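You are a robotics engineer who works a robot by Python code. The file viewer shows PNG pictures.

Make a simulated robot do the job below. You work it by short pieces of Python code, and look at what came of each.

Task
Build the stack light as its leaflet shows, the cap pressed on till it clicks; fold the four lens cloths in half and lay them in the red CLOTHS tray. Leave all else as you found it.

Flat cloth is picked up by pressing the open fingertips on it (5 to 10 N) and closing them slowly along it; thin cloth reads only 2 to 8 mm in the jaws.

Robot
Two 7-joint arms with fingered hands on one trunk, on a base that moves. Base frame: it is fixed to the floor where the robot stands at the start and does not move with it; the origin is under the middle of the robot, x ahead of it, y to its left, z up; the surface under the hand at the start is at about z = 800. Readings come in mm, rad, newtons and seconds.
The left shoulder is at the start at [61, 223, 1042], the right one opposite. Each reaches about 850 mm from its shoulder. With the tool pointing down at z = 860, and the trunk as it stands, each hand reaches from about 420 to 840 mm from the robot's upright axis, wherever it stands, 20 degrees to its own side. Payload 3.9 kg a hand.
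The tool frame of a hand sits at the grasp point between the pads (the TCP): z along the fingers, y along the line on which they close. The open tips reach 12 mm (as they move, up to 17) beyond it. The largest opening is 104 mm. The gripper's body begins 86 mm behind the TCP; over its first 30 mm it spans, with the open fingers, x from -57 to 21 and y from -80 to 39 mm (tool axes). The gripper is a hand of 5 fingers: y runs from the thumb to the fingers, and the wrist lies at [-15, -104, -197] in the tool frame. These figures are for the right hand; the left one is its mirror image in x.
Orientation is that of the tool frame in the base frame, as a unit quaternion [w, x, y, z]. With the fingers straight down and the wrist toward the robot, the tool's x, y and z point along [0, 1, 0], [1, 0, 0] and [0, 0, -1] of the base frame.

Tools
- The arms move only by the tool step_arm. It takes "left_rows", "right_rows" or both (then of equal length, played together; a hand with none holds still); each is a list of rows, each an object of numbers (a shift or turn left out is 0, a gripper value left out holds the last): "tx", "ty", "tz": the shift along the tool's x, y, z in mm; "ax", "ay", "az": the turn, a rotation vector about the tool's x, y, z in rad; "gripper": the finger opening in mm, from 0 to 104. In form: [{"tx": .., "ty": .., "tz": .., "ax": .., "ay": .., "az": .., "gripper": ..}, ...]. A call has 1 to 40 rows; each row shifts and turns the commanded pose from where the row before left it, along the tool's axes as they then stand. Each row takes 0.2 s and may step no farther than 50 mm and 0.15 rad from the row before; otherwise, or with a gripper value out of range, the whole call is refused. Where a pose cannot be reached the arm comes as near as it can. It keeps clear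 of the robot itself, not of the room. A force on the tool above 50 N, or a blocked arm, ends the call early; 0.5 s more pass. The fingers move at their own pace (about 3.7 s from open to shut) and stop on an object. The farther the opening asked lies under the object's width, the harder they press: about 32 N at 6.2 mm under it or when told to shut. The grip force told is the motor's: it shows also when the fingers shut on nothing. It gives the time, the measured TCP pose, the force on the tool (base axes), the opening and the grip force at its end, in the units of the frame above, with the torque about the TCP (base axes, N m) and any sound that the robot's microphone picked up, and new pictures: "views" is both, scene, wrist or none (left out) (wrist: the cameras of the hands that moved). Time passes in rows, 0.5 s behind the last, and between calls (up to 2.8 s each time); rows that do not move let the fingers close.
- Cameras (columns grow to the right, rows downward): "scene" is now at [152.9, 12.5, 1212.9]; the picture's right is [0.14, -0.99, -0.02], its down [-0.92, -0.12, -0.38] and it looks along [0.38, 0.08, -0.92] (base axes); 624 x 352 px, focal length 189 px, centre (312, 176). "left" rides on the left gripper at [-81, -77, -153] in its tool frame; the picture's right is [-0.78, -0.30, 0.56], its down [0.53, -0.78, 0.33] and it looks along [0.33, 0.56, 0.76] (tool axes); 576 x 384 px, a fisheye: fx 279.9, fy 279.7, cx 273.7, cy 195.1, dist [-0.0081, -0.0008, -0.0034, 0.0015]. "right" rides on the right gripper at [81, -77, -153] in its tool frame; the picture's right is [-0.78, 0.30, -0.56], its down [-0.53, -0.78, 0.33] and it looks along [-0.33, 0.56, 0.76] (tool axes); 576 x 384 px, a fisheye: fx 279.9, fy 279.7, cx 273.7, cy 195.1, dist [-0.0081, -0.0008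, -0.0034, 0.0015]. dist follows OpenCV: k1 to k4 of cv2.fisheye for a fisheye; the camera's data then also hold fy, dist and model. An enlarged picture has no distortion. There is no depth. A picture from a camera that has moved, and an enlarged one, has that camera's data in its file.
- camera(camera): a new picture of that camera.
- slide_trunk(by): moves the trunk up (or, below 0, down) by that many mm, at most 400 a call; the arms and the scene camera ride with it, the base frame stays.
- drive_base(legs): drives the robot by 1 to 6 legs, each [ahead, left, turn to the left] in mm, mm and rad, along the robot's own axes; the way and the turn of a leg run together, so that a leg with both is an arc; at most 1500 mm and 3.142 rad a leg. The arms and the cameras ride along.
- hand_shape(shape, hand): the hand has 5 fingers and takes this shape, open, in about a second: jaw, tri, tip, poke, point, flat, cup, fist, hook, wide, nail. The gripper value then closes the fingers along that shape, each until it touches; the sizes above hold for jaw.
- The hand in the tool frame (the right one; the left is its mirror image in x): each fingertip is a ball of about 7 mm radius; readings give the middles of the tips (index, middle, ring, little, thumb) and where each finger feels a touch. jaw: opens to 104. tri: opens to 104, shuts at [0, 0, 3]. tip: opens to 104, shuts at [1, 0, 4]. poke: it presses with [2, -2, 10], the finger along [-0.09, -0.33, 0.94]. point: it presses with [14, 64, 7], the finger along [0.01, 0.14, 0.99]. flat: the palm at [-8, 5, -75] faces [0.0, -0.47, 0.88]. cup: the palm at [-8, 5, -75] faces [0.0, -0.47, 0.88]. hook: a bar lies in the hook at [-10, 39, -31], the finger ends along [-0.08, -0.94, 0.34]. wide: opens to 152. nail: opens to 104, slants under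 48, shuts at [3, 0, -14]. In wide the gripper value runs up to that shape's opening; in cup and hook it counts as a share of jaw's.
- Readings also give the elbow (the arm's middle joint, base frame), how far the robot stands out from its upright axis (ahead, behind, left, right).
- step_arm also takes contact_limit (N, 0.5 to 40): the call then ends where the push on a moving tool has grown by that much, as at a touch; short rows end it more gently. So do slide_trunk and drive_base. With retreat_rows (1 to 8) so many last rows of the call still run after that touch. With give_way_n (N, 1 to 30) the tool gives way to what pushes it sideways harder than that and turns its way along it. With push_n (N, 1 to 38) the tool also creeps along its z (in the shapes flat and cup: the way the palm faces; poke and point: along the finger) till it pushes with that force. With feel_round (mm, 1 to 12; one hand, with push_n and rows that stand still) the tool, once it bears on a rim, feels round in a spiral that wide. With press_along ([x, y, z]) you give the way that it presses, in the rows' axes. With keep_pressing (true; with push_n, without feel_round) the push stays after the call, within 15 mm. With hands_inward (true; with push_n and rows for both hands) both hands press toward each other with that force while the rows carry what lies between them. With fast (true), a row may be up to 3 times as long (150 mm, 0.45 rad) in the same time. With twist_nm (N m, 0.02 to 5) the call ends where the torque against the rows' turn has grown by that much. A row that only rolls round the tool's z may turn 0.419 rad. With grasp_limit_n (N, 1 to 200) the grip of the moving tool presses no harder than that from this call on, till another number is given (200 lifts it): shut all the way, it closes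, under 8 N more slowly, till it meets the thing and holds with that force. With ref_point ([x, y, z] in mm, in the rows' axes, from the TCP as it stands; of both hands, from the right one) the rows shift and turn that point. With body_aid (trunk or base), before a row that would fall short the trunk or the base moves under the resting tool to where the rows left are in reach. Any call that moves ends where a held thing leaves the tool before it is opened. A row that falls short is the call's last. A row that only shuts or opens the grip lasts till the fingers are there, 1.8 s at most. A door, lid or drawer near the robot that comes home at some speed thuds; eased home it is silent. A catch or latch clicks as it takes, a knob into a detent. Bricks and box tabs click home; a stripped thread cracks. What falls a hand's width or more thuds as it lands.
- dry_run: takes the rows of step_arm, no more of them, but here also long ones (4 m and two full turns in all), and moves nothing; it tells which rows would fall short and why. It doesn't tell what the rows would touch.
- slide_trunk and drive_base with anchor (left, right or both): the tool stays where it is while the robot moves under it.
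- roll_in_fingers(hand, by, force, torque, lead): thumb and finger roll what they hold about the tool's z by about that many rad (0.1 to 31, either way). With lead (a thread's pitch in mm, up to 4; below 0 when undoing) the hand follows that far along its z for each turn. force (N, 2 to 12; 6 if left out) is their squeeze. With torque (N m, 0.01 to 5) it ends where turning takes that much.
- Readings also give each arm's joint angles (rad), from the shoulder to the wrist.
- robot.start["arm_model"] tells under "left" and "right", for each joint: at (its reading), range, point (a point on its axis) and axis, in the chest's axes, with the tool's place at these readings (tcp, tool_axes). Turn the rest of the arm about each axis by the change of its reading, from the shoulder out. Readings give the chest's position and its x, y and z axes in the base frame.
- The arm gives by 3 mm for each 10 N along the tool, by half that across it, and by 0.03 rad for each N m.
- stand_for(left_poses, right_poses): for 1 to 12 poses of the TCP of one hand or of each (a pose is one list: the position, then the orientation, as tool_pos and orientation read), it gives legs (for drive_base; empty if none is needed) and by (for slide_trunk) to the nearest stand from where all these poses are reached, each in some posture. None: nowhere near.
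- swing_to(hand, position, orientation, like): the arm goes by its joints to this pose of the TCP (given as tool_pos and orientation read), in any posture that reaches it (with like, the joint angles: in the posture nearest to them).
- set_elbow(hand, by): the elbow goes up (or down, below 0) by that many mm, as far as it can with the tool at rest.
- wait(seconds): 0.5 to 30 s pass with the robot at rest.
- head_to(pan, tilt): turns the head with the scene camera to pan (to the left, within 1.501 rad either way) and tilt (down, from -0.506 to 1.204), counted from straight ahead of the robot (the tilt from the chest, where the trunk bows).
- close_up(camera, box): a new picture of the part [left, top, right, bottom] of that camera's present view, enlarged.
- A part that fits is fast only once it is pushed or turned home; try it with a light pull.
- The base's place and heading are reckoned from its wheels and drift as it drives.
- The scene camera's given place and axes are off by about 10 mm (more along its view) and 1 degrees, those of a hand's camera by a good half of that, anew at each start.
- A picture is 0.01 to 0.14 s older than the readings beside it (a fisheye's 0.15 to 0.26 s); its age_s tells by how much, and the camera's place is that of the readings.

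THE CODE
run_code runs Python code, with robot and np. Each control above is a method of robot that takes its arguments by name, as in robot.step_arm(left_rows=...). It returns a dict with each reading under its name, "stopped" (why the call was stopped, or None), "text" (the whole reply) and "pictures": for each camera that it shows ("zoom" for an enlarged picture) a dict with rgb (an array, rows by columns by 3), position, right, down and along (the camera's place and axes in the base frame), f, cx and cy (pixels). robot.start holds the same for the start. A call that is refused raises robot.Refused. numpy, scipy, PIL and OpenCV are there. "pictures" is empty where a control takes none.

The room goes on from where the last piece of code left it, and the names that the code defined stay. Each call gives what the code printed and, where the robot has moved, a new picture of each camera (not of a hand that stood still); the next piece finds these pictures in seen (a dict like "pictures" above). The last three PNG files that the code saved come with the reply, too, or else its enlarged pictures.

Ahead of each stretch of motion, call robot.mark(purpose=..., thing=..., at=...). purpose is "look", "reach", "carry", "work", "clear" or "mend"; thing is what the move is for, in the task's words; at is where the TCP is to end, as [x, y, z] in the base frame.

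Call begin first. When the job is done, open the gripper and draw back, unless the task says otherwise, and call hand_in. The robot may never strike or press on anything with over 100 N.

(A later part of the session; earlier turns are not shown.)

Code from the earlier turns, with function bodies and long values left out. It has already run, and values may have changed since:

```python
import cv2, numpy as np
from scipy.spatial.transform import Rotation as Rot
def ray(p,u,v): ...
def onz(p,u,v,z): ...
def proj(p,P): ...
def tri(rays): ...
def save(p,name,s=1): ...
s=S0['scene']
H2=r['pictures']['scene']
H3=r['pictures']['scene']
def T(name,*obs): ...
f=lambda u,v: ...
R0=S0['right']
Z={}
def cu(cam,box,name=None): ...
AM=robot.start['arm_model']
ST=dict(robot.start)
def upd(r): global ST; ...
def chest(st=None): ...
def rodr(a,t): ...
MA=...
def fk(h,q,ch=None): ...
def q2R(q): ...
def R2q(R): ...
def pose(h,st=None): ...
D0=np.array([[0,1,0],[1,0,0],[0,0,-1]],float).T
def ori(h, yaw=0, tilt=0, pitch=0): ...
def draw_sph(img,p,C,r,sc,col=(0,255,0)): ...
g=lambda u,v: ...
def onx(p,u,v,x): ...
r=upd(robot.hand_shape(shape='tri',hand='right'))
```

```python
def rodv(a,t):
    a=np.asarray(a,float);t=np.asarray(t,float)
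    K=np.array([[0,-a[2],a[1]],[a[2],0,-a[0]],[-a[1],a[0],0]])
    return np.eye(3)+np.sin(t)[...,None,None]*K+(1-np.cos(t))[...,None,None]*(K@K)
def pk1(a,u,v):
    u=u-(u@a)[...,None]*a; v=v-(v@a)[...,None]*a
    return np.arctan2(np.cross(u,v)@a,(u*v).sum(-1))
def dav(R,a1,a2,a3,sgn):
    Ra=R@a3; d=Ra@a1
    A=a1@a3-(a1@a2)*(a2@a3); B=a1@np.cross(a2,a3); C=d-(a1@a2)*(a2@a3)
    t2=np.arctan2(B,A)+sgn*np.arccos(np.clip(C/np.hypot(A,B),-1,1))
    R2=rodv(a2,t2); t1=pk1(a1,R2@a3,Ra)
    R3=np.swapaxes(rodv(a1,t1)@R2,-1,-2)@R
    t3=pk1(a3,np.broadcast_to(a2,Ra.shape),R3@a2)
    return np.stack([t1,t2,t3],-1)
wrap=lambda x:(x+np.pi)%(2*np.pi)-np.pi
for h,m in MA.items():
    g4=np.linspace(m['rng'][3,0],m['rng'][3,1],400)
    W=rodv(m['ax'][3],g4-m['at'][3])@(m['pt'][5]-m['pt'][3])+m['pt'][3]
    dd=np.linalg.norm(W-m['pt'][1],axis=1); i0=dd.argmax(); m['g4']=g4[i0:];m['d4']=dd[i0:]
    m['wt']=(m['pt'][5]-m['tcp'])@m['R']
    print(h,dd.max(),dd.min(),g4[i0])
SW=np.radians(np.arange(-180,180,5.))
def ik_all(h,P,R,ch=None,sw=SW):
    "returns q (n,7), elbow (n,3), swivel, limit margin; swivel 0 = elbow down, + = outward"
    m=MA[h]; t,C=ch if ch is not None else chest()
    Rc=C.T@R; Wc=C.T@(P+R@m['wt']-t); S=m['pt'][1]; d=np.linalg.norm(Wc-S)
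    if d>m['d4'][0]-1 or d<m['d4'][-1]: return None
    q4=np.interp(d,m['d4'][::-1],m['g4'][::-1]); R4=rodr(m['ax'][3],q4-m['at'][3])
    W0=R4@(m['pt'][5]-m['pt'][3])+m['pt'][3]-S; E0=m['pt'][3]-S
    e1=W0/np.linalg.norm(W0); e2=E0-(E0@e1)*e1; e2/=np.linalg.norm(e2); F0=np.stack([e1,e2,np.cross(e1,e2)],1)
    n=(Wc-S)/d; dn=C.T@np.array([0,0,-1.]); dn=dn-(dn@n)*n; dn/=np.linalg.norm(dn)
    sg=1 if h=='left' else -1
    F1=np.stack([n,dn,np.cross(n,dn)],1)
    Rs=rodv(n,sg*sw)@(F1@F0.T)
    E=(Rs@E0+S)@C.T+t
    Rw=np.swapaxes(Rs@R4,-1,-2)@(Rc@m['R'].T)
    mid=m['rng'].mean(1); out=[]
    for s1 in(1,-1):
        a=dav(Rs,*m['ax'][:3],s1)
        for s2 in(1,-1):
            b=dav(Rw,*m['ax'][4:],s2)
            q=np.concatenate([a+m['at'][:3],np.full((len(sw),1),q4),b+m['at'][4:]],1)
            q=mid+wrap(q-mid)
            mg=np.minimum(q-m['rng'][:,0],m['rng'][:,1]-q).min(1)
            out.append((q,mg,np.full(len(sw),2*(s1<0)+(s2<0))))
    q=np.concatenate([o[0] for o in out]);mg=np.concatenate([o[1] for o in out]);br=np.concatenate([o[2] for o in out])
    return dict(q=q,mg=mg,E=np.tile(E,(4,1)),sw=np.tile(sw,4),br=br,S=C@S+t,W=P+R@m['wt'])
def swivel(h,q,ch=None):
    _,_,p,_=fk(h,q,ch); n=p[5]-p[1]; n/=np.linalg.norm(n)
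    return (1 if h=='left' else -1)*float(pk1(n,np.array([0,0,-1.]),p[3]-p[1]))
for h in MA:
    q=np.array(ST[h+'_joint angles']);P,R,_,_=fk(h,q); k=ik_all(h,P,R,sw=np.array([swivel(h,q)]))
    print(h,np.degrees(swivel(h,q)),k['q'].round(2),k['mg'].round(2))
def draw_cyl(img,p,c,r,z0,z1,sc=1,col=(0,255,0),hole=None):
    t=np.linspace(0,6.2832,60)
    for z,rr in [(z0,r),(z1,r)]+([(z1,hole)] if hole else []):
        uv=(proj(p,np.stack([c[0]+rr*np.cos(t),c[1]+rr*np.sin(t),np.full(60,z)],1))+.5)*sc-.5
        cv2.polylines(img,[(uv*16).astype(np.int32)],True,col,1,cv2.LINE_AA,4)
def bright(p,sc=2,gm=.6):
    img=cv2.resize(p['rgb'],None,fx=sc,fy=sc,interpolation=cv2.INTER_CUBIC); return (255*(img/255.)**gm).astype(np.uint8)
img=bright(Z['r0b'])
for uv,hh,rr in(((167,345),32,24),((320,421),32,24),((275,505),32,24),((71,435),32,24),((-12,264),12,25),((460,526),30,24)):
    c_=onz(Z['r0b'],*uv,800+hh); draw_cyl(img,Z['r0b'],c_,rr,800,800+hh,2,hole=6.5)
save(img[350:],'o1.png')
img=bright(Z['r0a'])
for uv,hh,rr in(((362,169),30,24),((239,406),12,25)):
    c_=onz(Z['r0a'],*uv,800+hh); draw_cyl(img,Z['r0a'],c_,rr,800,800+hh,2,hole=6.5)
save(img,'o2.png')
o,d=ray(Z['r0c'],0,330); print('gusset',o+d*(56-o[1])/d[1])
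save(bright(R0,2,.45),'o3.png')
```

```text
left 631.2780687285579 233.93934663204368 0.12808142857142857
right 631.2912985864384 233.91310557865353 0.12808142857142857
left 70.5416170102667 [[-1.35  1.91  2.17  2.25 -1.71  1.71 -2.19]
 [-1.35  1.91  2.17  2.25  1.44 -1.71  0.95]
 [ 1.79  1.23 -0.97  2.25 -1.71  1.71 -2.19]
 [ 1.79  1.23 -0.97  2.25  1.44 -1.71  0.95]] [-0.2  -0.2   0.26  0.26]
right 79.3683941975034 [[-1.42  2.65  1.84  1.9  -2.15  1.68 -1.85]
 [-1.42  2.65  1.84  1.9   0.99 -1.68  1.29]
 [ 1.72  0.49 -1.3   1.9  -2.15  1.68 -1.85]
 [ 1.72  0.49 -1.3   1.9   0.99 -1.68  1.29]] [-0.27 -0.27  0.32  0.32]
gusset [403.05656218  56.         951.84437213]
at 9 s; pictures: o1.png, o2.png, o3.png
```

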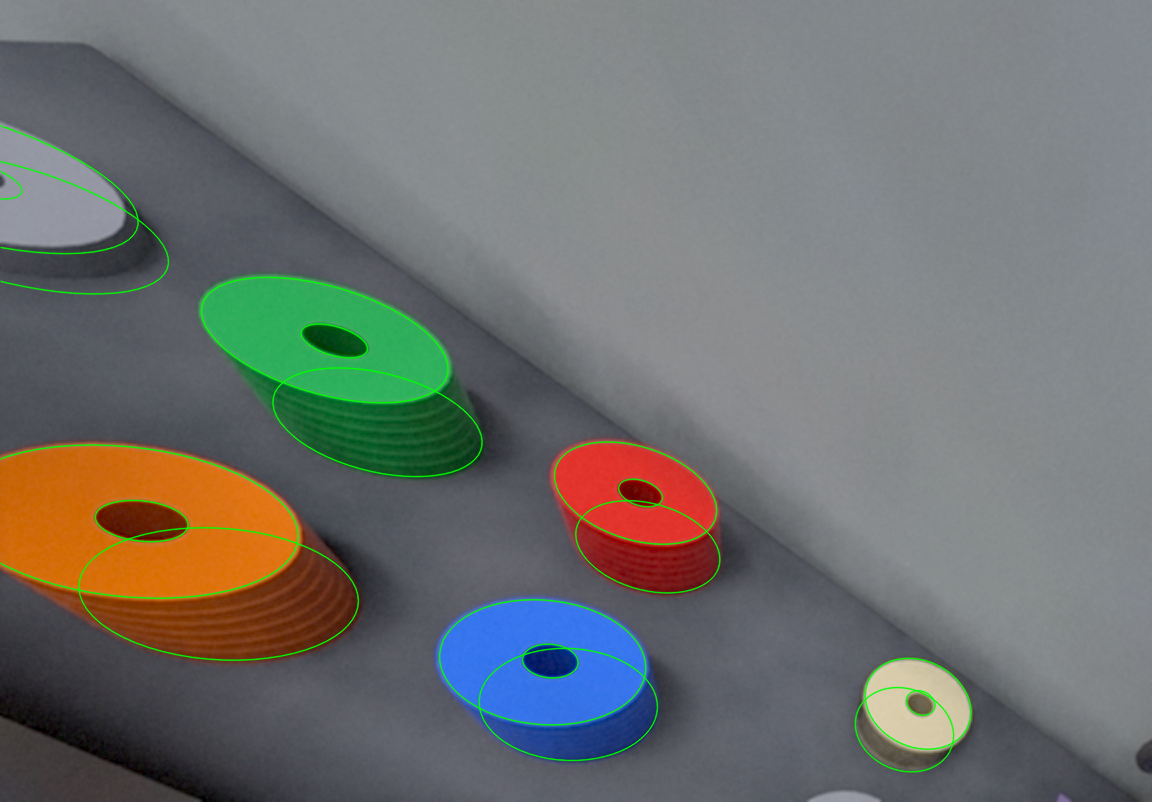

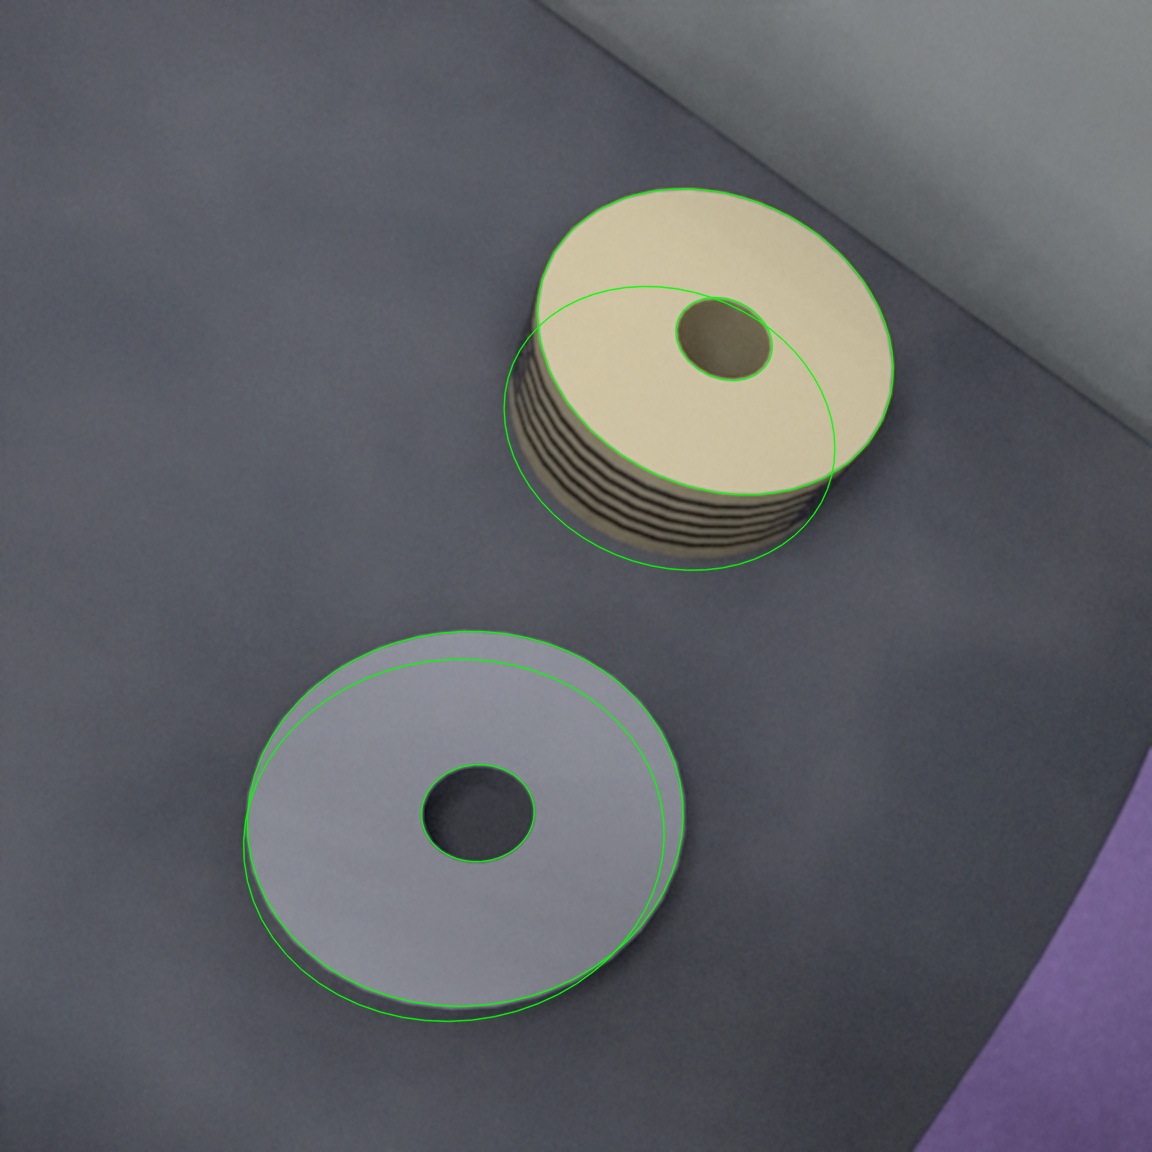

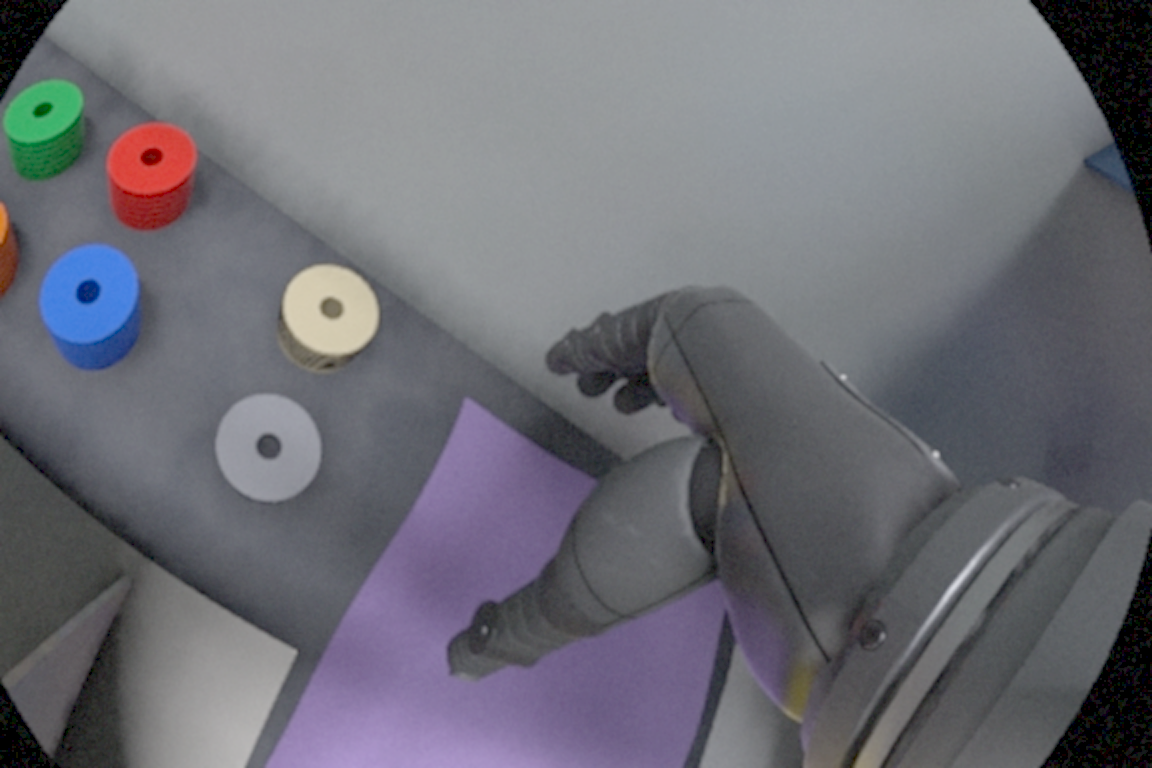

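```python
PARTS={'buzzer':[595.5,39.5,24,25],'sp3':[525.5,30,25,10],'blue':[529,141,24,32],'red':[606,171,24,32],'orange':[510,223,24,32],'green':[589,252,24,32],'sp4':[583,343,25,10],
       'sp1':[126,308,25,10],'sp2':[134,36,25,10],'cap':[207,290,25,18]}
POLE=np.array([160.,176.,1060.]); ZT=800.; WALL=646.
def sd_box(p,lo,hi):
    d=np.maximum(np.array(lo)-p,p-np.array(hi)); return np.linalg.norm(np.maximum(d,0),axis=-1)+np.minimum(d.max(-1),0)
def sd_poly(p2,V):
    V=np.array(V,float); d=np.full(p2.shape[:-1],1e9); ins=np.ones(p2.shape[:-1],bool)
    for a,b in zip(V,np.roll(V,-1,0)):
        e=b-a; w=p2-a; t=np.clip((w@e)/(e@e),0,1); d=np.minimum(d,np.linalg.norm(w-t[...,None]*e,axis=-1)); ins&=(e[0]*w[...,1]-e[1]*w[...,0])>=0
    return np.where(ins,-d,d)
def sd_prism(p,V,y0,y1):
    a=sd_poly(p[...,[0,2]],V); b=np.maximum(y0-p[...,1],p[...,1]-y1)
    return np.hypot(np.maximum(a,0),np.maximum(b,0))+np.minimum(np.maximum(a,b),0)
def sd_cyl(p,c,r,z0,z1):
    a=np.linalg.norm(p[...,:2]-np.array(c[:2]),axis=-1)-r; b=np.maximum(z0-p[...,2],p[...,2]-z1)
    return np.hypot(np.maximum(a,0),np.maximum(b,0))+np.minimum(np.maximum(a,b),0)
STACKTOP=[828.]
def obst(p,skip=()):
    o={'wall':WALL-p[...,0],'table':sd_box(p,[45,-620,760],[650,410,ZT]),'green':sd_box(p,[-900,420,760],[305,1100,800]),
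       'leaf':sd_prism(p,[(228,800),(240,800),(417,1061),(409,1068)],-27,388),'foot':sd_box(p,[228,-27,790],[455,388,805]),
       'gus':np.minimum(*[sd_prism(p,[(235,800),(441,800),(388,1025)],y-4,y+4) for y in(56,304)]),
       'shelf':sd_box(p,[325,-590,1195],[650,-93,1260]),
       'pole':sd_cyl(p,POLE,4.5,800,POLE[2]),'base':np.minimum(sd_cyl(p,POLE,58,800,810),sd_cyl(p,POLE,25,800,STACKTOP[0]))}
    for n,(x,y,r,hh) in PARTS.items(): o[n]=sd_cyl(p,(x,y),r,ZT,ZT+hh)
    for k in skip: o.pop(k,None)
    return o
def hand_sph(h,shape,w):
    yt=w/2+7; L=[]
    def ch(pts):
        for (a,ra),(b,rb) in zip(pts[:-1],pts[1:]):
            for t in np.linspace(0,1,4): L.append([*(np.array(a)*(1-t)+np.array(b)*t),ra*(1-t)+rb*t])
    def fing(x0,x1,z=3): ch([((x0,26,-68),13),(((x0+x1)/2,36+.45*yt,-32),9.5),((x1,11+.92*yt,-14),8.5),((x1,yt,z),7)])
    def curl(x,z): ch([((x,24,-68),13),((x,20,z),9.5),((x+1,-6,z-6),8.5),((x+3,-8,-52),7)])
    fing(13,{'tip':2,'tri':9,'jaw':6}[shape])
    if shape=='tip': curl(-9,-21)
    else: fing(-9,-9 if shape=='tri' else -11,4)
    if shape=='jaw': fing(-28,-28,0); fing(-46,-43,-15)
    else: curl(-28,-22);curl(-45,-31)
    ch([((2,-33,-92),21),((1,-30-.25*yt,-62),17),((0,-14-.8*yt,-25),10),((0,-yt,2.7),7)])
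    for x in(7,-18,-42): ch([((x,18,-80),16),((x,-12,-100),17),((x*.6-6,-42,-120),20)])
    L+=[[-15,-66,-146,44],[-15,-104,-197,47],[86,-84,-163,27],[55,-82,-165,14],[30,-80,-162,14]]
    L=np.array(L,float)
    if h=='left': L[:,0]*=-1
    return L
def hand_clear(h,P,R,shape,w,skip=()):
    L=hand_sph(h,shape,w); o=obst(P+L[:,:3]@R.T,skip)
    return {k:float((v-L[:,3]).min()) for k,v in o.items()}
def arm_clear(S,E,W,skip=()):
    E=np.atleast_2d(E); t=np.linspace(0,1,9)[None,:,None]
    pts=np.concatenate([S+(E-S)[:,None]*t,E[:,None]+(W-E)[:,None]*t],1)
    rad=np.array([65,60,55,50,47,45,45,45,52,52,42,40,42,42,42,42,40,40.])
    o=obst(pts,skip); ks=list(o); M=np.stack([(o[k]-rad).min(1) for k in ks],1)
    return M.min(1),[ks[i] for i in M.argmin(1)]
CH0=chest(robot.start)
def stand_ch(x=0,y=0,hd=0,dz=0):
    Rz=rodr([0,0,1],np.radians(hd)); return Rz@CH0[0]+[x,y,dz],Rz@CH0[1]
def best_arm(h,P,R,ch,br=None,mgmin=0.08):
    k=ik_all(h,P,R,ch,sw=np.radians(np.arange(-20,170,10.)))
    if k is None: return None
    ok=k['mg']>mgmin
    if not ok.any(): return None
    c,nm=arm_clear(k['S'],k['E'][ok],k['W']); i=c.argmax()
    return c[i],nm[i],int(np.degrees(k['sw'][ok][i]).round()),k['q'][ok][i],k['E'][ok][i]
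def gz(n,tilt):
    hh=PARTS[n][3]; return ZT+(hh*.5+2 if hh>20 else 10.5)
CAND={}
for n in('buzzer','sp3','blue','green','sp4','orange','red'):
    for h in('right','left'):
        out=[]
        shp='tip' if n.startswith('sp') else 'tri'
        for tilt in(30,0,-25):
            row=[]
            for yaw in range(-180,180,10):
                R=ori(h,yaw,tilt);P=np.array([*PARTS[n][:2],gz(n,tilt)])
                c=hand_clear(h,P,R,shp,62,(n,'table')); k=min(c,key=c.get)
                if c[k]>2: out.append((tilt,yaw,c[k],k)); row.append(f"{yaw}:{c[k]:.0f}")
            print(n,h,tilt,' '.join(row))
        CAND[n,h]=out
```

```text
buzzer right 30 -70:3 -40:4
buzzer right 0 
buzzer right -25 40:4 70:8 80:10 90:13 100:17 110:17 120:12
buzzer left 30 60:11 70:6 80:4
buzzer left 0 
buzzer left -25 -120:12 -110:17 -100:17 -90:13 -80:10 -50:7 -40:4
sp3 right 30 -160:2 -150:6 -140:11 -130:9 -120:7 -110:5
sp3 right 0 -90:8 -80:23 -70:32 -60:19 -50:8 50:5 60:5 70:5 80:7 90:7 100:10 110:13 120:9
sp3 right -25 -60:8 -50:12 -40:5 80:9 90:26 100:29 110:31 120:31 130:28 140:21 150:15
sp3 left 30 90:6 100:7 110:6 120:7 130:9 140:13 150:15 160:9
sp3 left 0 -120:9 -110:16 -100:14 -90:11 -80:8 -40:5 -30:4 50:10 60:20 70:28 80:23 90:8
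sp3 left -25 -150:6 -140:12 -130:18 -120:24 -110:31 -100:31 -90:19 60:8
blue right 30 -140:4 -130:13 -120:14 -110:10 -100:6 10:6 20:4
blue right 0 -90:4 -80:9 -70:10 -60:13 -50:7 30:2 40:3 50:7 60:14 70:11 80:6 90:4 100:5 110:4 120:4
blue right -25 -60:5 -50:9 -40:14 -30:10 -20:4 110:6 120:9 130:14 140:19 150:15
blue left 30 -20:3 110:6 120:10 130:15 140:20 150:21 160:10
blue left 0 -120:5 -110:20 -100:15 -90:11 -80:9 -70:10 -60:12 -50:10 -40:10 -30:3 50:7 60:13 70:11 80:6 90:4
blue left -25 -150:11 -140:16 -130:21 -120:8 -110:4 -100:8 -90:7 -80:7 20:4 60:2
green right 30 
green right 0 -50:5
green right -25 30:4 60:14 70:15 80:16 90:12 100:9 110:6 120:6
green left 30 50:9 60:13 70:16 80:6
green left 0 50:5
green left -25 -120:4 -110:10 -100:10 -90:6 -40:2 -30:4
sp4 right 30 -110:14 -100:15 -90:10 -80:7 -70:8 -60:11 -50:5
sp4 right 0 -60:4 -50:14 -40:8 -30:4 10:3 20:6 30:7 40:3
sp4 right -25 10:5 20:11 30:18 40:19 50:19 60:9 90:15 100:12 110:12 120:13 130:3
sp4 left 30 10:3 20:7 30:12 40:14 80:20 90:16 100:12 110:11
sp4 left 0 -40:3 -30:7 -20:6 -10:3 30:4 40:8 50:14 60:4
sp4 left -25 -130:3 -120:24 -110:26 -100:19 -90:13 -80:6 -70:2 -60:2 -30:18 -20:11 -10:5
orange right 30 -170:6 -160:9 -150:11 -140:8 -130:8 -120:8 60:3
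orange right 0 -100:6 -90:4 -80:5 -70:4 -60:2 70:4 80:11 90:11 100:9 110:10 120:13 130:11
orange right -25 -60:9 -50:14 -40:18 -30:11 90:2 100:10 110:7 130:9 140:14 150:12 160:10
orange left 30 -20:3 110:2 120:6 130:8 140:8 150:11 160:9
orange left 0 -130:11 -120:16 -110:11 -100:6 60:2 70:15 80:15 90:11 100:9
orange left -25 -160:9 -150:12 -140:14 -130:17 -120:21 -110:17 60:4
red right 30 
red right 0 
red right -25 100:4 110:5
red left 30 60:3
red left 0 
red left -25 -110:7 -100:7 -90:3
at 9 s; pictures: none, as the robot has not moved
```

```python
def search(n,h,tilts,pitches,ch,gone=(),w=60,top=4,yaws=range(-180,180,10),shp=None):
    shp=shp or('tip' if n.startswith('sp') else 'tri'); res=[]
    for tilt in tilts:
      for pit in pitches:
        for yaw in yaws:
            R=ori(h,yaw,tilt,pit);P=np.array([*PARTS[n][:2],gz(n,tilt)])
            c=hand_clear(h,P,R,shp,w,(n,'table')+tuple(gone)); k=min(c,key=c.get)
            if c[k]<1: continue
            a=best_arm(h,P,R,ch)
            if a is None: continue
            res.append((min(c[k],a[0]/2),yaw,tilt,pit,round(c[k]),k,round(a[0]),a[1],a[2]))
    res.sort(key=lambda x:-x[0]); return res[:top]
for st in((0,0,0,0),(-40,0,0,0),(0,100,0,0),(0,0,20,0)):
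    ch=stand_ch(*st); print('stand',st)
    for n,gone in(('buzzer',()),('blue',('buzzer',)),('blue',('buzzer','sp3'))):
        for x in search(n,'right',(27,),(0,-10,10),ch,gone,yaws=range(-80,90,5),top=3): print('  ',n,len(gone),x[1:])
```

```text
stand (0, 0, 0, 0)
   buzzer 0 (-55, 27, -10, 10, 'sp3', 27, 'leaf', 50)
   buzzer 0 (-60, 27, -10, 8, 'sp3', 25, 'leaf', 60)
   buzzer 0 (-50, 27, -10, 8, 'wall', 28, 'leaf', 50)
   blue 1 (20, 27, 10, 11, 'red', 25, 'gus', 60)
   blue 1 (60, 27, 10, 9, 'red', 54, 'wall', 100)
   blue 1 (25, 27, 10, 8, 'red', 38, 'gus', 60)
   blue 2 (20, 27, 10, 11, 'red', 25, 'gus', 60)
   blue 2 (60, 27, 10, 9, 'red', 54, 'wall', 100)
   blue 2 (25, 27, 10, 8, 'red', 38, 'gus', 60)
stand (-40, 0, 0, 0)
   buzzer 0 (-55, 27, -10, 10, 'sp3', 16, 'leaf', 60)
   buzzer 0 (-50, 27, -10, 8, 'wall', 19, 'leaf', 50)
   buzzer 0 (-60, 27, -10, 8, 'sp3', 11, 'leaf', 50)
   blue 1 (20, 27, 10, 11, 'red', 24, 'leaf', 60)
   blue 1 (60, 27, 10, 9, 'red', 54, 'wall', 50)
   blue 1 (25, 27, 10, 8, 'red', 34, 'leaf', 60)
   blue 2 (20, 27, 10, 11, 'red', 24, 'leaf', 60)
   blue 2 (60, 27, 10, 9, 'red', 54, 'wall', 50)
   blue 2 (25, 27, 10, 8, 'red', 34, 'leaf', 60)
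stand (0, 100, 0, 0)
   buzzer 0 (-55, 27, -10, 10, 'sp3', 23, 'leaf', 60)
   buzzer 0 (-60, 27, -10, 8, 'sp3', 22, 'gus', 50)
   buzzer 0 (-50, 27, -10, 8, 'wall', 23, 'leaf', 60)
   blue 1 (20, 27, 10, 11, 'red', 25, 'gus', 60)
   blue 1 (60, 27, 10, 9, 'red', 54, 'wall', 80)
   blue 1 (25, 27, 10, 8, 'red', 34, 'leaf', 70)
   blue 2 (20, 27, 10, 11, 'red', 25, 'gus', 60)
   blue 2 (60, 27, 10, 9, 'red', 54, 'wall', 80)
   blue 2 (25, 27, 10, 8, 'red', 34, 'leaf', 70)
stand (0, 0, 20, 0)
   buzzer 0 (-55, 27, -10, 10, 'sp3', 34, 'gus', 70)
   buzzer 0 (-60, 27, -10, 8, 'sp3', 33, 'gus', 80)
   buzzer 0 (-60, 27, 0, 8, 'sp3', 18, 'gus', 100)
   blue 1 (20, 27, 10, 11, 'red', 25, 'gus', 70)
   blue 1 (60, 27, 10, 9, 'red', 54, 'wall', 70)
   blue 1 (25, 27, 10, 8, 'red', 38, 'gus', 70)
   blue 2 (20, 27, 10, 11, 'red', 25, 'gus', 70)
   blue 2 (60, 27, 10, 9, 'red', 54, 'wall', 70)
   blue 2 (25, 27, 10, 8, 'red', 38, 'gus', 70)
at 9 s; pictures: none, as the robot has not moved
```

```python
for st in((0,0,0,0),(0,120,0,0),(0,120,0,200),(-30,0,0,200)):
    ch=stand_ch(*st); print('stand',st)
    for n,gone in(('sp3',('buzzer','blue')),('green',('buzzer','blue')),('sp4',('buzzer','blue','green')),('orange',('buzzer','blue','green','sp3')),('red',('buzzer','blue','green','orange','sp3','sp4'))):
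      for h in('right','left'):
        for x in search(n,h,(27,10,0,-15,-25),(0,),ch,gone,top=2): print('  ',n,h,x[1:])
```

```text
stand (0, 0, 0, 0)
   sp3 right (110, -15, 0, 42, 'foot', 79, 'wall', 70)
   sp3 right (100, -15, 0, 48, 'foot', 79, 'leaf', 70)
   sp3 left (-110, 0, 0, 24, 'wall', 5, 'leaf', 140)
   sp3 left (-140, -15, 0, 17, 'wall', 5, 'leaf', 140)
   green right (100, -25, 0, 9, 'red', 0, 'leaf', 60)
   green right (90, -25, 0, 13, 'red', -3, 'leaf', 60)
   green left (-110, -25, 0, 10, 'orange', 4, 'leaf', 80)
   green left (-120, -25, 0, 4, 'orange', 2, 'leaf', 70)
   sp4 left (-110, -25, 0, 30, 'wall', 40, 'pole', 70)
   sp4 left (-100, -25, 0, 30, 'wall', 40, 'pole', 120)
   orange right (60, 27, 0, 17, 'red', 41, 'leaf', 60)
   orange right (70, 27, 0, 19, 'red', 33, 'leaf', 60)
   orange left (160, 10, 0, 8, 'wall', 7, 'leaf', 140)
   orange left (150, 10, 0, 8, 'wall', 6, 'leaf', 140)
   red right (110, -25, 0, 7, 'wall', 30, 'wall', 20)
   red right (100, -25, 0, 7, 'wall', 51, 'wall', 50)
   red left (-120, -25, 0, 1, 'wall', -18, 'leaf', 130)
   red left (90, 27, 0, 10, 'wall', -19, 'leaf', 140)
stand (0, 120, 0, 0)
   sp3 right (110, -15, 0, 42, 'foot', 79, 'wall', 70)
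   sp3 right (100, -15, 0, 48, 'foot', 79, 'leaf', 70)
   sp3 left (-100, 0, 0, 41, 'wall', 0, 'leaf', 140)
   sp3 left (-90, 0, 0, 39, 'gus', -1, 'leaf', 140)
   green right (100, -25, 0, 9, 'red', 21, 'leaf', 60)
   green right (90, -25, 0, 13, 'red', 14, 'leaf', 70)
   green left (-100, -25, 0, 10, 'red', 43, 'leaf', 60)
   green left (-110, -25, 0, 10, 'orange', 47, 'wall', 50)
   sp4 right (20, 27, 0, 1, 'wall', -16, 'leaf', 70)
   sp4 right (100, -25, 0, 30, 'wall', -30, 'leaf', 140)
   sp4 left (-100, -25, 0, 30, 'wall', 74, 'wall', 120)
   sp4 left (-110, -25, 0, 30, 'wall', 53, 'wall', 120)
   orange right (70, 27, 0, 19, 'red', 35, 'wall', 80)
   orange right (60, 27, 0, 17, 'red', 43, 'leaf', 50)
   orange left (-60, 27, 0, 21, 'red', 47, 'leaf', 60)
   orange left (-50, 27, 0, 20, 'red', 43, 'leaf', 60)
   red right (110, -25, 0, 7, 'wall', 30, 'wall', 40)
   red right (100, -25, 0, 7, 'wall', 50, 'leaf', 60)
   red left (-110, -25, 0, 7, 'wall', 23, 'leaf', 60)
   red left (-100, -25, 0, 7, 'wall', 21, 'leaf', 60)
stand (0, 120, 0, 200)
   sp3 right (110, -15, 0, 42, 'foot', 76, 'leaf', 70)
   sp3 right (110, -25, 0, 36, 'foot', 75, 'leaf', 70)
   sp3 left (-100, 0, 0, 41, 'wall', 22, 'leaf', 130)
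   sp3 left (-130, -15, 0, 32, 'foot', 20, 'leaf', 130)
   green right (100, -15, 0, 9, 'red', 15, 'leaf', 130)
   green right (120, -25, 0, 7, 'red', 8, 'leaf', 130)
   green left (-110, -25, 0, 10, 'orange', 29, 'leaf', 130)
   green left (-100, -25, 0, 10, 'red', 19, 'leaf', 130)
   sp4 right (20, 27, 0, 1, 'wall', -37, 'leaf', 110)
   sp4 right (-10, 27, 0, 3, 'wall', -44, 'leaf', 70)
   sp4 left (-100, -25, 0, 30, 'wall', 69, 'leaf', 90)
   sp4 left (-110, -25, 0, 30, 'wall', 53, 'wall', 50)
   orange right (120, 0, 0, 23, 'foot', 15, 'shelf', 130)
   orange right (150, -15, 0, 13, 'foot', 11, 'leaf', 130)
   orange left (-120, 0, 0, 23, 'foot', 31, 'wall', 130)
   orange left (-110, 0, 0, 28, 'foot', 30, 'leaf', 130)
   red right (110, -25, 0, 7, 'wall', 6, 'leaf', 90)
   red right (100, -25, 0, 7, 'wall', 3, 'leaf', 90)
   red left (-110, -25, 0, 7, 'wall', 28, 'leaf', 130)
   red left (-100, -25, 0, 7, 'wall', 23, 'leaf', 130)
stand (-30, 0, 0, 200)
   sp3 right (110, -15, 0, 42, 'foot', 79, 'wall', 60)
   sp3 right (100, -15, 0, 48, 'foot', 73, 'leaf', 70)
   sp3 left (-100, 0, 0, 41, 'wall', 12, 'leaf', 130)
   sp3 left (-130, -15, 0, 32, 'foot', 11, 'leaf', 130)
   green left (-100, -15, 0, 8, 'red', 8, 'leaf', 140)
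   green left (-90, -15, 0, 5, 'red', 7, 'leaf', 140)
   sp4 left (-90, -25, 0, 26, 'wall', 18, 'leaf', 100)
   sp4 left (-80, -25, 0, 23, 'wall', 15, 'leaf', 100)
   orange right (30, 27, 0, 13, 'red', -31, 'leaf', 70)
   orange right (70, 0, 0, 4, 'leaf', -35, 'leaf', 90)
   orange left (-120, 0, 0, 23, 'foot', 18, 'leaf', 140)
   orange left (-130, 0, 0, 11, 'wall', 17, 'wall', 140)
   red left (-110, -25, 0, 7, 'wall', 10, 'leaf', 140)
   red left (-120, -25, 0, 1, 'wall', 1, 'leaf', 140)
at 9 s; pictures: none, as the robot has not moved
```

```python
from scipy.interpolate import PchipInterpolator
from scipy.spatial.transform import RotationSpline, Slerp
def angs(h,R):
    # inverse of ori
    sg=1 if h=='right' else -1
    M=R@D0.T   # = Rz(yaw) * rot(D0 x=+y base,-pitch) * rot(D0 y=+x base, sg*tilt)
    z,y,x=Rot.from_matrix(M).as_euler('ZYX',degrees=True)
    return np.array([z,sg*x,-y])
def cur(h):
    P,R=pose(h); return np.array([*P,*angs(h,R)])
def mkpath(h,wps,v=32,wv=0.11,n=None,start=None,ease=0.25):
    "wps: [x,y,z,yaw,tilt,pitch]; smooth path through them from the present pose; returns the list of 6-vectors"
    a=cur(h) if start is None else np.array(start,float)
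    W=np.array([a]+[np.array(w,float) for w in wps]); W[0,3]+=360*np.round((W[1,3]-W[0,3])/360)
    seg=[]
    for p,q in zip(W[:-1],W[1:]):
        ang=np.linalg.norm(Rot.from_matrix(ori(h,*p[3:]).T@ori(h,*q[3:])).as_rotvec()) if abs(p[3]-q[3])<150 else np.radians(abs(p[3]-q[3]))
        seg.append(max(np.linalg.norm(q[:3]-p[:3])/v,ang/wv,1e-3))
    s_=np.r_[0,np.cumsum(seg)]; F=PchipInterpolator(s_,W) if len(W)>2 else (lambda t:W[0]+np.outer(t/s_[-1],W[1]-W[0]))
    n=n or max(2,int(np.ceil(s_[-1]/(1-ease))))
    u=np.linspace(0,1,401); vel=np.minimum(1,np.minimum(u,1-u)/max(ease,1e-6)+0.12); c=np.r_[0,np.cumsum((vel[1:]+vel[:-1])/2)]; c/=c[-1]
    return np.array(F(np.interp(np.linspace(0,1,n+1),u,c)*s_[-1]))
def torows(h,path,grip=None):
    rows=[]
    for i,(p,q) in enumerate(zip(path[:-1],path[1:])):
        Ra,Rb=ori(h,*p[3:]),ori(h,*q[3:]); t=Ra.T@(q[:3]-p[:3]); a=Rot.from_matrix(Ra.T@Rb).as_rotvec()
        d=dict(tx=t[0],ty=t[1],tz=t[2],ax=a[0],ay=a[1],az=a[2]); d={k:round(float(x),5) for k,x in d.items()}
        if grip is not None:
            gi=grip[i] if hasattr(grip,'__len__') else grip
            if gi is not None: d['gripper']=float(gi)
        rows.append(d)
    return rows
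def simq(h,path,q0=None,ch=None):
    q=np.array(ST[h+'_joint angles'] if q0 is None else q0,float); out=[]; m=MA[h]
    for p in path:
        Rd=ori(h,*p[3:])
        for it in range(12):
            P,R,pts,ax=fk(h,q,ch); e=np.r_[(p[:3]-P)/300,Rot.from_matrix(Rd@R.T).as_rotvec()]
            if np.abs(e).max()<2e-4: break
            J=np.concatenate([np.cross(ax,P-pts)/300,ax],1).T
            q=np.clip(q+J.T@np.linalg.solve(J@J.T+1e-4*np.eye(6),e),m['rng'][:,0],m['rng'][:,1])
        out.append(q.copy())
    return np.array(out)
def check(h,path,shape,w,skip=(),ch=None,q0=None,every=1,held=None):
    ch=ch if ch is not None else chest(); Q=simq(h,path,q0,ch); m=MA[h]
    for i,(p,q) in enumerate(zip(path,Q)):
        if i%every and i!=len(path)-1: continue
        R=ori(h,*p[3:]); wi=w[min(i,len(w)-1)] if hasattr(w,'__len__') else w
        c=hand_clear(h,p[:3],R,shape,wi,skip); ks=sorted(c,key=c.get)[:2]
        sw=swivel(h,q,ch); k=ik_all(h,p[:3],R,ch,sw=sw+np.radians([-25,0,25]))
        mg=np.minimum(q-m['rng'][:,0],m['rng'][:,1]-q)
        if k is None: print(i,p.round(),'OUT OF REACH'); continue
        a,nm=arm_clear(k['S'],k['E'][:3],k['W'])
        print(i,p.round().astype(int).tolist(),' '.join(f'{x}:{c[x]:.0f}' for x in ks),f'| sw {np.degrees(sw):.0f} arm',' '.join(f'{y}:{x:.0f}' for x,y in zip(a,nm)),f'| j{mg.argmin()+1} {mg.min():.2f}')
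    return Q
print(cur('right'),angs('right',ori('right',-55,27,-10)),angs('left',ori('left',-55,27,-10)))
pr=mkpath('right',[[560,-35,880,-18,18,-6],[588,30,862,-52,27,-8]])
Q=check('right',pr,'tri',np.linspace(102,66,len(pr)))
pl=mkpath('left',[[420,281,1060,0,0,0],[415,300,1110,0,0,0]],n=len(pr)-1)
check('left',pl,'jaw',104,every=2)
d=robot.dry_run(right_rows=torows('right',pr),left_rows=torows('left',pl)); print(d.keys()); print(d['text'])
```

```text
[ 5.29800000e+02 -5.92000000e+01  9.15400000e+02 -1.62253892e-01
 -8.13847745e-02 -2.43006520e-01] [-55.  27. -10.] [-55.  27. -10.]
0 [530, -59, 915, 0, 0, 0] leaf:8 shelf:37 | sw 79 arm leaf:27 leaf:27 shelf:3 | j6 0.33
1 [532, -58, 913, -1, 1, -1] leaf:11 shelf:39 | sw 79 arm leaf:28 leaf:28 shelf:6 | j6 0.34
2 [536, -56, 908, -3, 4, -2] leaf:19 wall:39 | sw 78 arm leaf:30 leaf:30 shelf:12 | j6 0.36
3 [541, -53, 901, -6, 7, -3] leaf:26 wall:33 | sw 77 arm leaf:33 leaf:33 shelf:22 | j6 0.39
4 [548, -48, 893, -9, 12, -4] wall:27 leaf:27 | sw 75 arm leaf:34 leaf:34 shelf:33 | j6 0.42
5 [554, -42, 886, -13, 15, -5] wall:22 leaf:26 | sw 74 arm leaf:33 leaf:33 leaf:33 | j6 0.43
6 [559, -36, 881, -17, 18, -6] wall:18 leaf:21 | sw 74 arm leaf:28 leaf:28 leaf:28 | j6 0.43
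7 [564, -29, 876, -22, 20, -6] leaf:14 wall:15 | sw 73 arm leaf:21 leaf:21 leaf:21 | j6 0.42
8 [569, -21, 873, -27, 22, -7] leaf:6 wall:13 | sw 73 arm leaf:13 leaf:13 leaf:13 | j6 0.40
9 [574, -11, 869, -32, 24, -7] leaf:-2 wall:12 | sw 72 arm leaf:5 leaf:5 leaf:5 | j6 0.37
10 [578, -1, 866, -37, 25, -8] leaf:-7 wall:12 | sw 72 arm leaf:-0 leaf:-0 leaf:-0 | j6 0.33
11 [582, 10, 864, -42, 26, -8] leaf:-6 wall:13 | sw 71 arm leaf:1 leaf:1 leaf:-3 | j6 0.28
12 [585, 20, 862, -47, 27, -8] leaf:-4 wall:14 | sw 71 arm leaf:1 leaf:-2 leaf:-7 | j6 0.24
13 [587, 27, 862, -50, 27, -8] leaf:-3 wall:16 | sw 71 arm leaf:2 leaf:-0 leaf:-7 | j6 0.21
14 [588, 30, 862, -52, 27, -8] leaf:-2 wall:16 | sw 71 arm leaf:1 leaf:-2 leaf:-11 | j6 0.19
0 [420, 279, 1004, 0, 0, 0] leaf:-5 gus:16 | sw 71 arm pole:40 pole:40 pole:40 | j4 0.26
2 [420, 279, 1012, 0, 0, 0] leaf:-0 gus:18 | sw 70 arm pole:40 pole:40 pole:40 | j4 0.28
4 [420, 279, 1030, 0, 0, 0] leaf:10 gus:24 | sw 68 arm pole:40 pole:40 pole:40 | j6 0.24
6 [420, 280, 1049, 0, 0, 0] leaf:21 gus:33 | sw 66 arm pole:40 pole:40 pole:40 | j6 0.19
8 [420, 282, 1068, 0, 0, 0] leaf:32 gus:45 | sw 64 arm pole:40 pole:40 pole:40 | j6 0.15
10 [418, 288, 1086, 0, 0, 0] leaf:43 gus:59 | sw 62 arm pole:39 pole:40 pole:40 | j6 0.11
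12 [416, 296, 1103, 0, 0, 0] leaf:54 gus:74 | sw 60 arm pole:39 pole:40 pole:40 | j6 0.08
14 [415, 300, 1110, 0, 0, 0] leaf:59 gus:81 | sw 59 arm pole:39 pole:40 pole:40 | j6 0.06
dict_keys(['stopped', 'text', 'every row is in reach', 'left fingertips at the last pose, as now bent (base frame)', 'right fingertips at the last pose, as now bent (base frame)', 'pictures'])
every row is in reach
left fingertips at the last pose, as now bent (base frame): [[472.0, 293.0, 1108.0], [473.0, 310.0, 1107.0], [474.0, 327.0, 1111.0], [471.0, 342.0, 1131.0], [355.0, 299.0, 1109.0]]
right fingertips at the last pose, as now bent (base frame): [[630.0, -10.0, 857.0], [617.0, -19.0, 848.0], [549.0, 4.0, 898.0], [539.0, -2.0, 897.0], [551.0, 76.0, 870.0]]
at 9 s; pictures: scene
```

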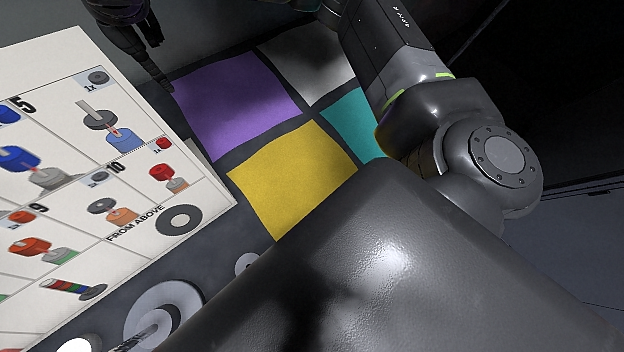

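```python
def oriv(h,X):
    sg=1 if h=='right' else -1
    return rodv([0,0,1],np.radians(X[:,3]))@D0@rodv([1,0,0],-np.radians(X[:,5]))@rodv([0,1,0],sg*np.radians(X[:,4]))
LU=np.linalg.norm(MA['right']['pt'][3]-MA['right']['pt'][1]); LF=np.linalg.norm(MA['right']['pt'][5]-MA['right']['pt'][3])
ARAD=np.array([60,50,46,45,52,42,40,42,42,42,40.])
EXTRA=[]   # extra obstacles: functions p->distance
def costs(h,X,L,sws,ch,skip,mh,ma,soft):
    R=oriv(h,X); pts=X[:,None,:3]+np.einsum('nij,nkj->nki',R,L[:,:,:3]); o=obst(pts,skip); res=[]
    for i,fn in enumerate(EXTRA): o['x%d'%i]=fn(pts)
    big=L[:,:,3]>25
    for k,v in o.items():
        mm=np.where(big,ma,mh) if k not in soft else np.where(big,ma,soft[k])
        if k in('leaf','shelf','gus'): mm=np.maximum(mm,ma*.8)
        e=np.maximum(0,mm-(v-L[:,:,3])); res.append((e**4).sum(1)**.25)
    m=MA[h]; S=ch[1]@m['pt'][1]+ch[0]; W=X[:,:3]+R@m['wt']; d=np.linalg.norm(W-S,axis=1); n=(W-S)/d[:,None]
    res.append(np.maximum(0,d-615)); res.append(np.maximum(0,265-d)); dc=np.minimum(d,628)
    a=(LU**2-LF**2+dc**2)/(2*dc); rr=np.sqrt(np.maximum(LU**2-a**2,1))
    dn=np.array([0,0,-1.])+n[:,2:3]*n; dn/=np.linalg.norm(dn,axis=1)[:,None]; sg=1 if h=='left' else -1
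    for j,sw in enumerate(sws):
        sw=np.broadcast_to(sw,(len(X),))
        E=S+n*a[:,None]+rr[:,None]*(dn*np.cos(sw)[:,None]+sg*np.cross(n,dn)*np.sin(sw)[:,None])
        ap=np.concatenate([S+(E-S)[:,None]*np.array([.2,.4,.6,.8,1])[None,:,None],E[:,None]+(W-E)[:,None]*np.array([.17,.33,.5,.64,.78,.9])[None,:,None]],1)
        oo=obst(ap,tuple(PARTS)); dm=np.min(list(oo.values())+[fn(ap) for fn in EXTRA],0)-ARAD
        res.append((np.maximum(0,ma-dm)**4).sum(1)**.25)
        if j==0:
            fa=(W-E)/np.linalg.norm(W-E,axis=1)[:,None]; an=np.arccos(np.clip((fa*(R@np.array([0,.602,.7985]))).sum(1),-1,1))
            res.append(np.maximum(0,an-1.85)*100)
    return np.stack(res,1)
def optimise(h,path,shape,w,sw=(70,55,85),ch=None,skip=(),mh=12,ma=25,soft={},fix=(1,1),it=60,lam=3.0,lam1=0.25,fixtilt=False,wpos=None):
    ch=ch if ch is not None else chest(); X=np.array(path,float); N=len(X)
    w=np.broadcast_to(w,(N,)) if np.ndim(w)==0 else np.interp(np.linspace(0,1,N),np.linspace(0,1,len(w)),w)
    L=np.stack([hand_sph(h,shape,wi) for wi in w]); sws=[np.radians(x) for x in sw]
    sc=np.array([1,1,1,3,3,3.]); D1=np.diff(np.eye(N),1,0); D2=np.diff(np.eye(N),2,0)
    A=np.kron(lam**2*D2.T@D2+lam1**2*D1.T@D1,np.diag(sc**2))
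    free=np.ones((N,6),bool); free[:fix[0]]=False; free[N-fix[1]:]=False
    if fixtilt: free[:,4:]=False
    fr=free.ravel(); F=lambda X:costs(h,X,L,sws,ch,skip,mh,ma,soft)
    tot=lambda X,r:(r**2).sum()+X.ravel()@A@X.ravel()
    r=F(X); c0=tot(X,r); mu=0.05
    for _ in range(it):
        J=np.stack([(F(X+np.eye(6)[j]*0.3/sc[j])-r)/(0.3/sc[j]) for j in range(6)],2)
        H=A.copy(); gq=A@X.ravel()
        for i in range(N): H[6*i:6*i+6,6*i:6*i+6]+=J[i].T@J[i]; gq[6*i:6*i+6]+=J[i].T@r[i]
        for _2 in range(6):
            dx=np.zeros(6*N); dx[fr]=-np.linalg.solve((H+mu*np.diag(np.tile(sc**2,N)))[fr][:,fr],gq[fr])
            Xn=X+dx.reshape(N,6); rn=F(Xn); cn=tot(Xn,rn)
            if cn<c0: break
            mu*=4
        if cn>=c0: break
        done=c0-cn<1e-4*c0; X,r,c0=Xn,rn,cn; mu=max(mu/3,1e-4)
        if done: break
    return X
def retime(h,X,**k): return mkpath(h,X[1:],start=X[0],**k)
import time; t0=time.time()
GB=np.array([595.5,39.5,815,-55,27,-10])
p0=mkpath('right',[[560,-60,860,-15,22,-10],[595.5,39.5,845,-55,27,-12],GB],n=18,ease=0)
X=optimise('right',p0,'tri',[102,80,68,64,62,62],skip=(),soft={'buzzer':5,'table':3,'sp3':8},sw=(65,50,78))
print(time.time()-t0)
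check('right',X,'tri',np.interp(np.linspace(0,1,len(X)),np.linspace(0,1,6),[102,80,68,64,62,62]));
```

```text
0.37575554847717285
0 [530, -59, 915, 0, 0, 0] leaf:8 shelf:37 | sw 79 arm leaf:27 leaf:27 shelf:3 | j6 0.33
1 [535, -56, 911, -3, 2, -3] leaf:22 wall:39 | sw 79 arm leaf:29 leaf:29 shelf:8 | j6 0.32
2 [539, -52, 906, -6, 3, -5] leaf:24 wall:35 | sw 78 arm leaf:31 leaf:31 shelf:14 | j6 0.32
3 [544, -48, 900, -9, 5, -7] leaf:26 wall:31 | sw 77 arm leaf:33 leaf:33 shelf:19 | j6 0.32
4 [548, -44, 895, -12, 6, -8] leaf:27 wall:27 | sw 76 arm leaf:34 leaf:34 shelf:25 | j6 0.32
5 [552, -39, 889, -15, 8, -10] wall:24 leaf:29 | sw 75 arm leaf:35 leaf:35 shelf:31 | j6 0.32
6 [555, -35, 883, -18, 9, -11] wall:22 leaf:29 | sw 75 arm leaf:36 leaf:36 leaf:36 | j6 0.32
7 [559, -30, 877, -21, 10, -12] wall:19 leaf:29 | sw 74 arm leaf:36 leaf:36 leaf:36 | j6 0.32
8 [562, -24, 871, -24, 12, -13] wall:17 leaf:29 | sw 74 arm leaf:35 leaf:36 leaf:36 | j6 0.32
9 [566, -19, 865, -27, 13, -14] wall:15 leaf:28 | sw 73 arm leaf:33 leaf:35 leaf:35 | j6 0.32
10 [569, -13, 859, -30, 15, -14] wall:14 leaf:27 | sw 73 arm leaf:32 leaf:34 leaf:34 | j6 0.33
11 [572, -8, 853, -33, 16, -15] wall:13 leaf:26 | sw 72 arm leaf:30 leaf:32 leaf:32 | j6 0.33
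12 [575, -2, 847, -36, 17, -15] wall:12 table:24 | sw 72 arm leaf:28 leaf:29 leaf:28 | j6 0.33
13 [578, 5, 841, -39, 19, -14] wall:12 table:18 | sw 72 arm leaf:27 leaf:27 leaf:24 | j6 0.33
14 [582, 11, 836, -42, 20, -14] wall:11 table:13 | sw 72 arm leaf:27 leaf:25 leaf:21 | j6 0.32
15 [585, 18, 830, -46, 22, -13] table:8 buzzer:10 | sw 72 arm leaf:28 leaf:25 leaf:20 | j6 0.31
16 [589, 25, 825, -49, 24, -12] table:3 buzzer:5 | sw 72 arm leaf:27 leaf:26 leaf:17 | j6 0.30
17 [592, 32, 820, -52, 25, -11] table:-2 buzzer:4 | sw 72 arm leaf:26 leaf:23 leaf:13 | j6 0.29
18 [596, 40, 815, -55, 27, -10] table:-6 buzzer:4 | sw 72 arm leaf:27 leaf:23 leaf:13 | j6 0.27
at 9 s; pictures: none, as the robot has not moved
```

```python
def tips_rel(h,x,shape,w):
    yt=w/2+7; sg=1 if h=='right' else -1
    t={'tri':[[9*sg,yt,2.7],[-8.7*sg,yt,4.4],[0,-yt,2.7]],'tip':[[2*sg,yt,3],[0,-yt,2.7]]}[shape]
    return (np.array(t)@ori(h,*x[3:]).T+x[:3]).round(1)
for yaw in(-45,-50,-55,-60):
  for tilt,pit in((27,-4),(24,-5),(30,-3)):
    x=np.array([595,39,819,yaw,tilt,pit]);R=ori('right',*x[3:]); c=hand_clear('right',x[:3],R,'tri',70,('buzzer',)); a=best_arm('right',x[:3],R,chest())
    print(yaw,tilt,pit,{k:round(c[k]) for k in sorted(c,key=c.get)[:5]},a and (round(a[0]),a[1],a[2]))
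def pole_clear(h,shape,w,tilt,pit,off=(0,0)):
    L=hand_sph(h,shape,w); p=L[:,:3]@ori(h,0,tilt,pit).T; d=np.hypot(p[:,0]-off[0],p[:,1]-off[1])-L[:,3]-4.5; i=d.argmin(); return d[i].round(1),L[i].round()
for t,p_ in((27,-4),(24,-5),(30,-3),(27,10),(27,0)): print(t,p_,pole_clear('right','tri',48,t,p_),pole_clear('right','tip',48,t,p_))
```

```text
-45 27 -4 {'table': 1, 'wall': 4, 'gus': 17, 'sp3': 17, 'leaf': 24} (22, 'leaf', 50)
-45 24 -5 {'table': 1, 'wall': 3, 'sp3': 20, 'gus': 26, 'leaf': 27} (24, 'leaf', 50)
-45 30 -3 {'table': 2, 'wall': 6, 'gus': 9, 'sp3': 14, 'leaf': 21} (16, 'gus', 60)
-50 27 -4 {'table': 1, 'wall': 8, 'gus': 14, 'sp3': 15, 'leaf': 24} (20, 'gus', 50)
-50 24 -5 {'table': 1, 'wall': 7, 'sp3': 18, 'gus': 24, 'leaf': 27} (24, 'leaf', 50)
-50 30 -3 {'table': 2, 'gus': 4, 'wall': 9, 'sp3': 12, 'leaf': 20} (11, 'gus', 80)
-55 27 -4 {'table': 1, 'wall': 12, 'sp3': 14, 'gus': 14, 'leaf': 24} (18, 'leaf', 70)
-55 24 -5 {'table': 1, 'wall': 11, 'sp3': 17, 'gus': 25, 'leaf': 28} (21, 'leaf', 60)
-55 30 -3 {'table': 2, 'gus': 4, 'sp3': 11, 'wall': 12, 'leaf': 21} (10, 'gus', 70)
-60 27 -4 {'table': 1, 'sp3': 12, 'wall': 15, 'gus': 17, 'leaf': 26} (15, 'gus', 70)
-60 24 -5 {'table': 1, 'wall': 15, 'sp3': 15, 'gus': 27, 'leaf': 30} (19, 'leaf', 60)
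-60 30 -3 {'table': 2, 'gus': 6, 'sp3': 9, 'wall': 15, 'leaf': 22} (9, 'gus', 80)
27 -4 (np.float64(15.0), array([  7.,   8., -87.,  16.])) (np.float64(5.9), array([ -8.,   3., -25.,   9.]))
24 -5 (np.float64(10.9), array([  7.,  -2., -93.,  17.])) (np.float64(5.0), array([ -8.,   3., -25.,   9.]))
30 -3 (np.float64(18.4), array([  7.,   8., -87.,  16.])) (np.float64(6.7), array([ -8.,   3., -25.,   9.]))
27 10 (np.float64(6.4), array([ 13.,  26., -68.,  13.])) (np.float64(5.5), array([ -8.,   3., -25.,   9.]))
27 0 (np.float64(13.2), array([  7.,   8., -87.,  16.])) (np.float64(5.6), array([ -8.,   3., -25.,   9.]))
at 9 s; pictures: none, as the robot has not moved
```

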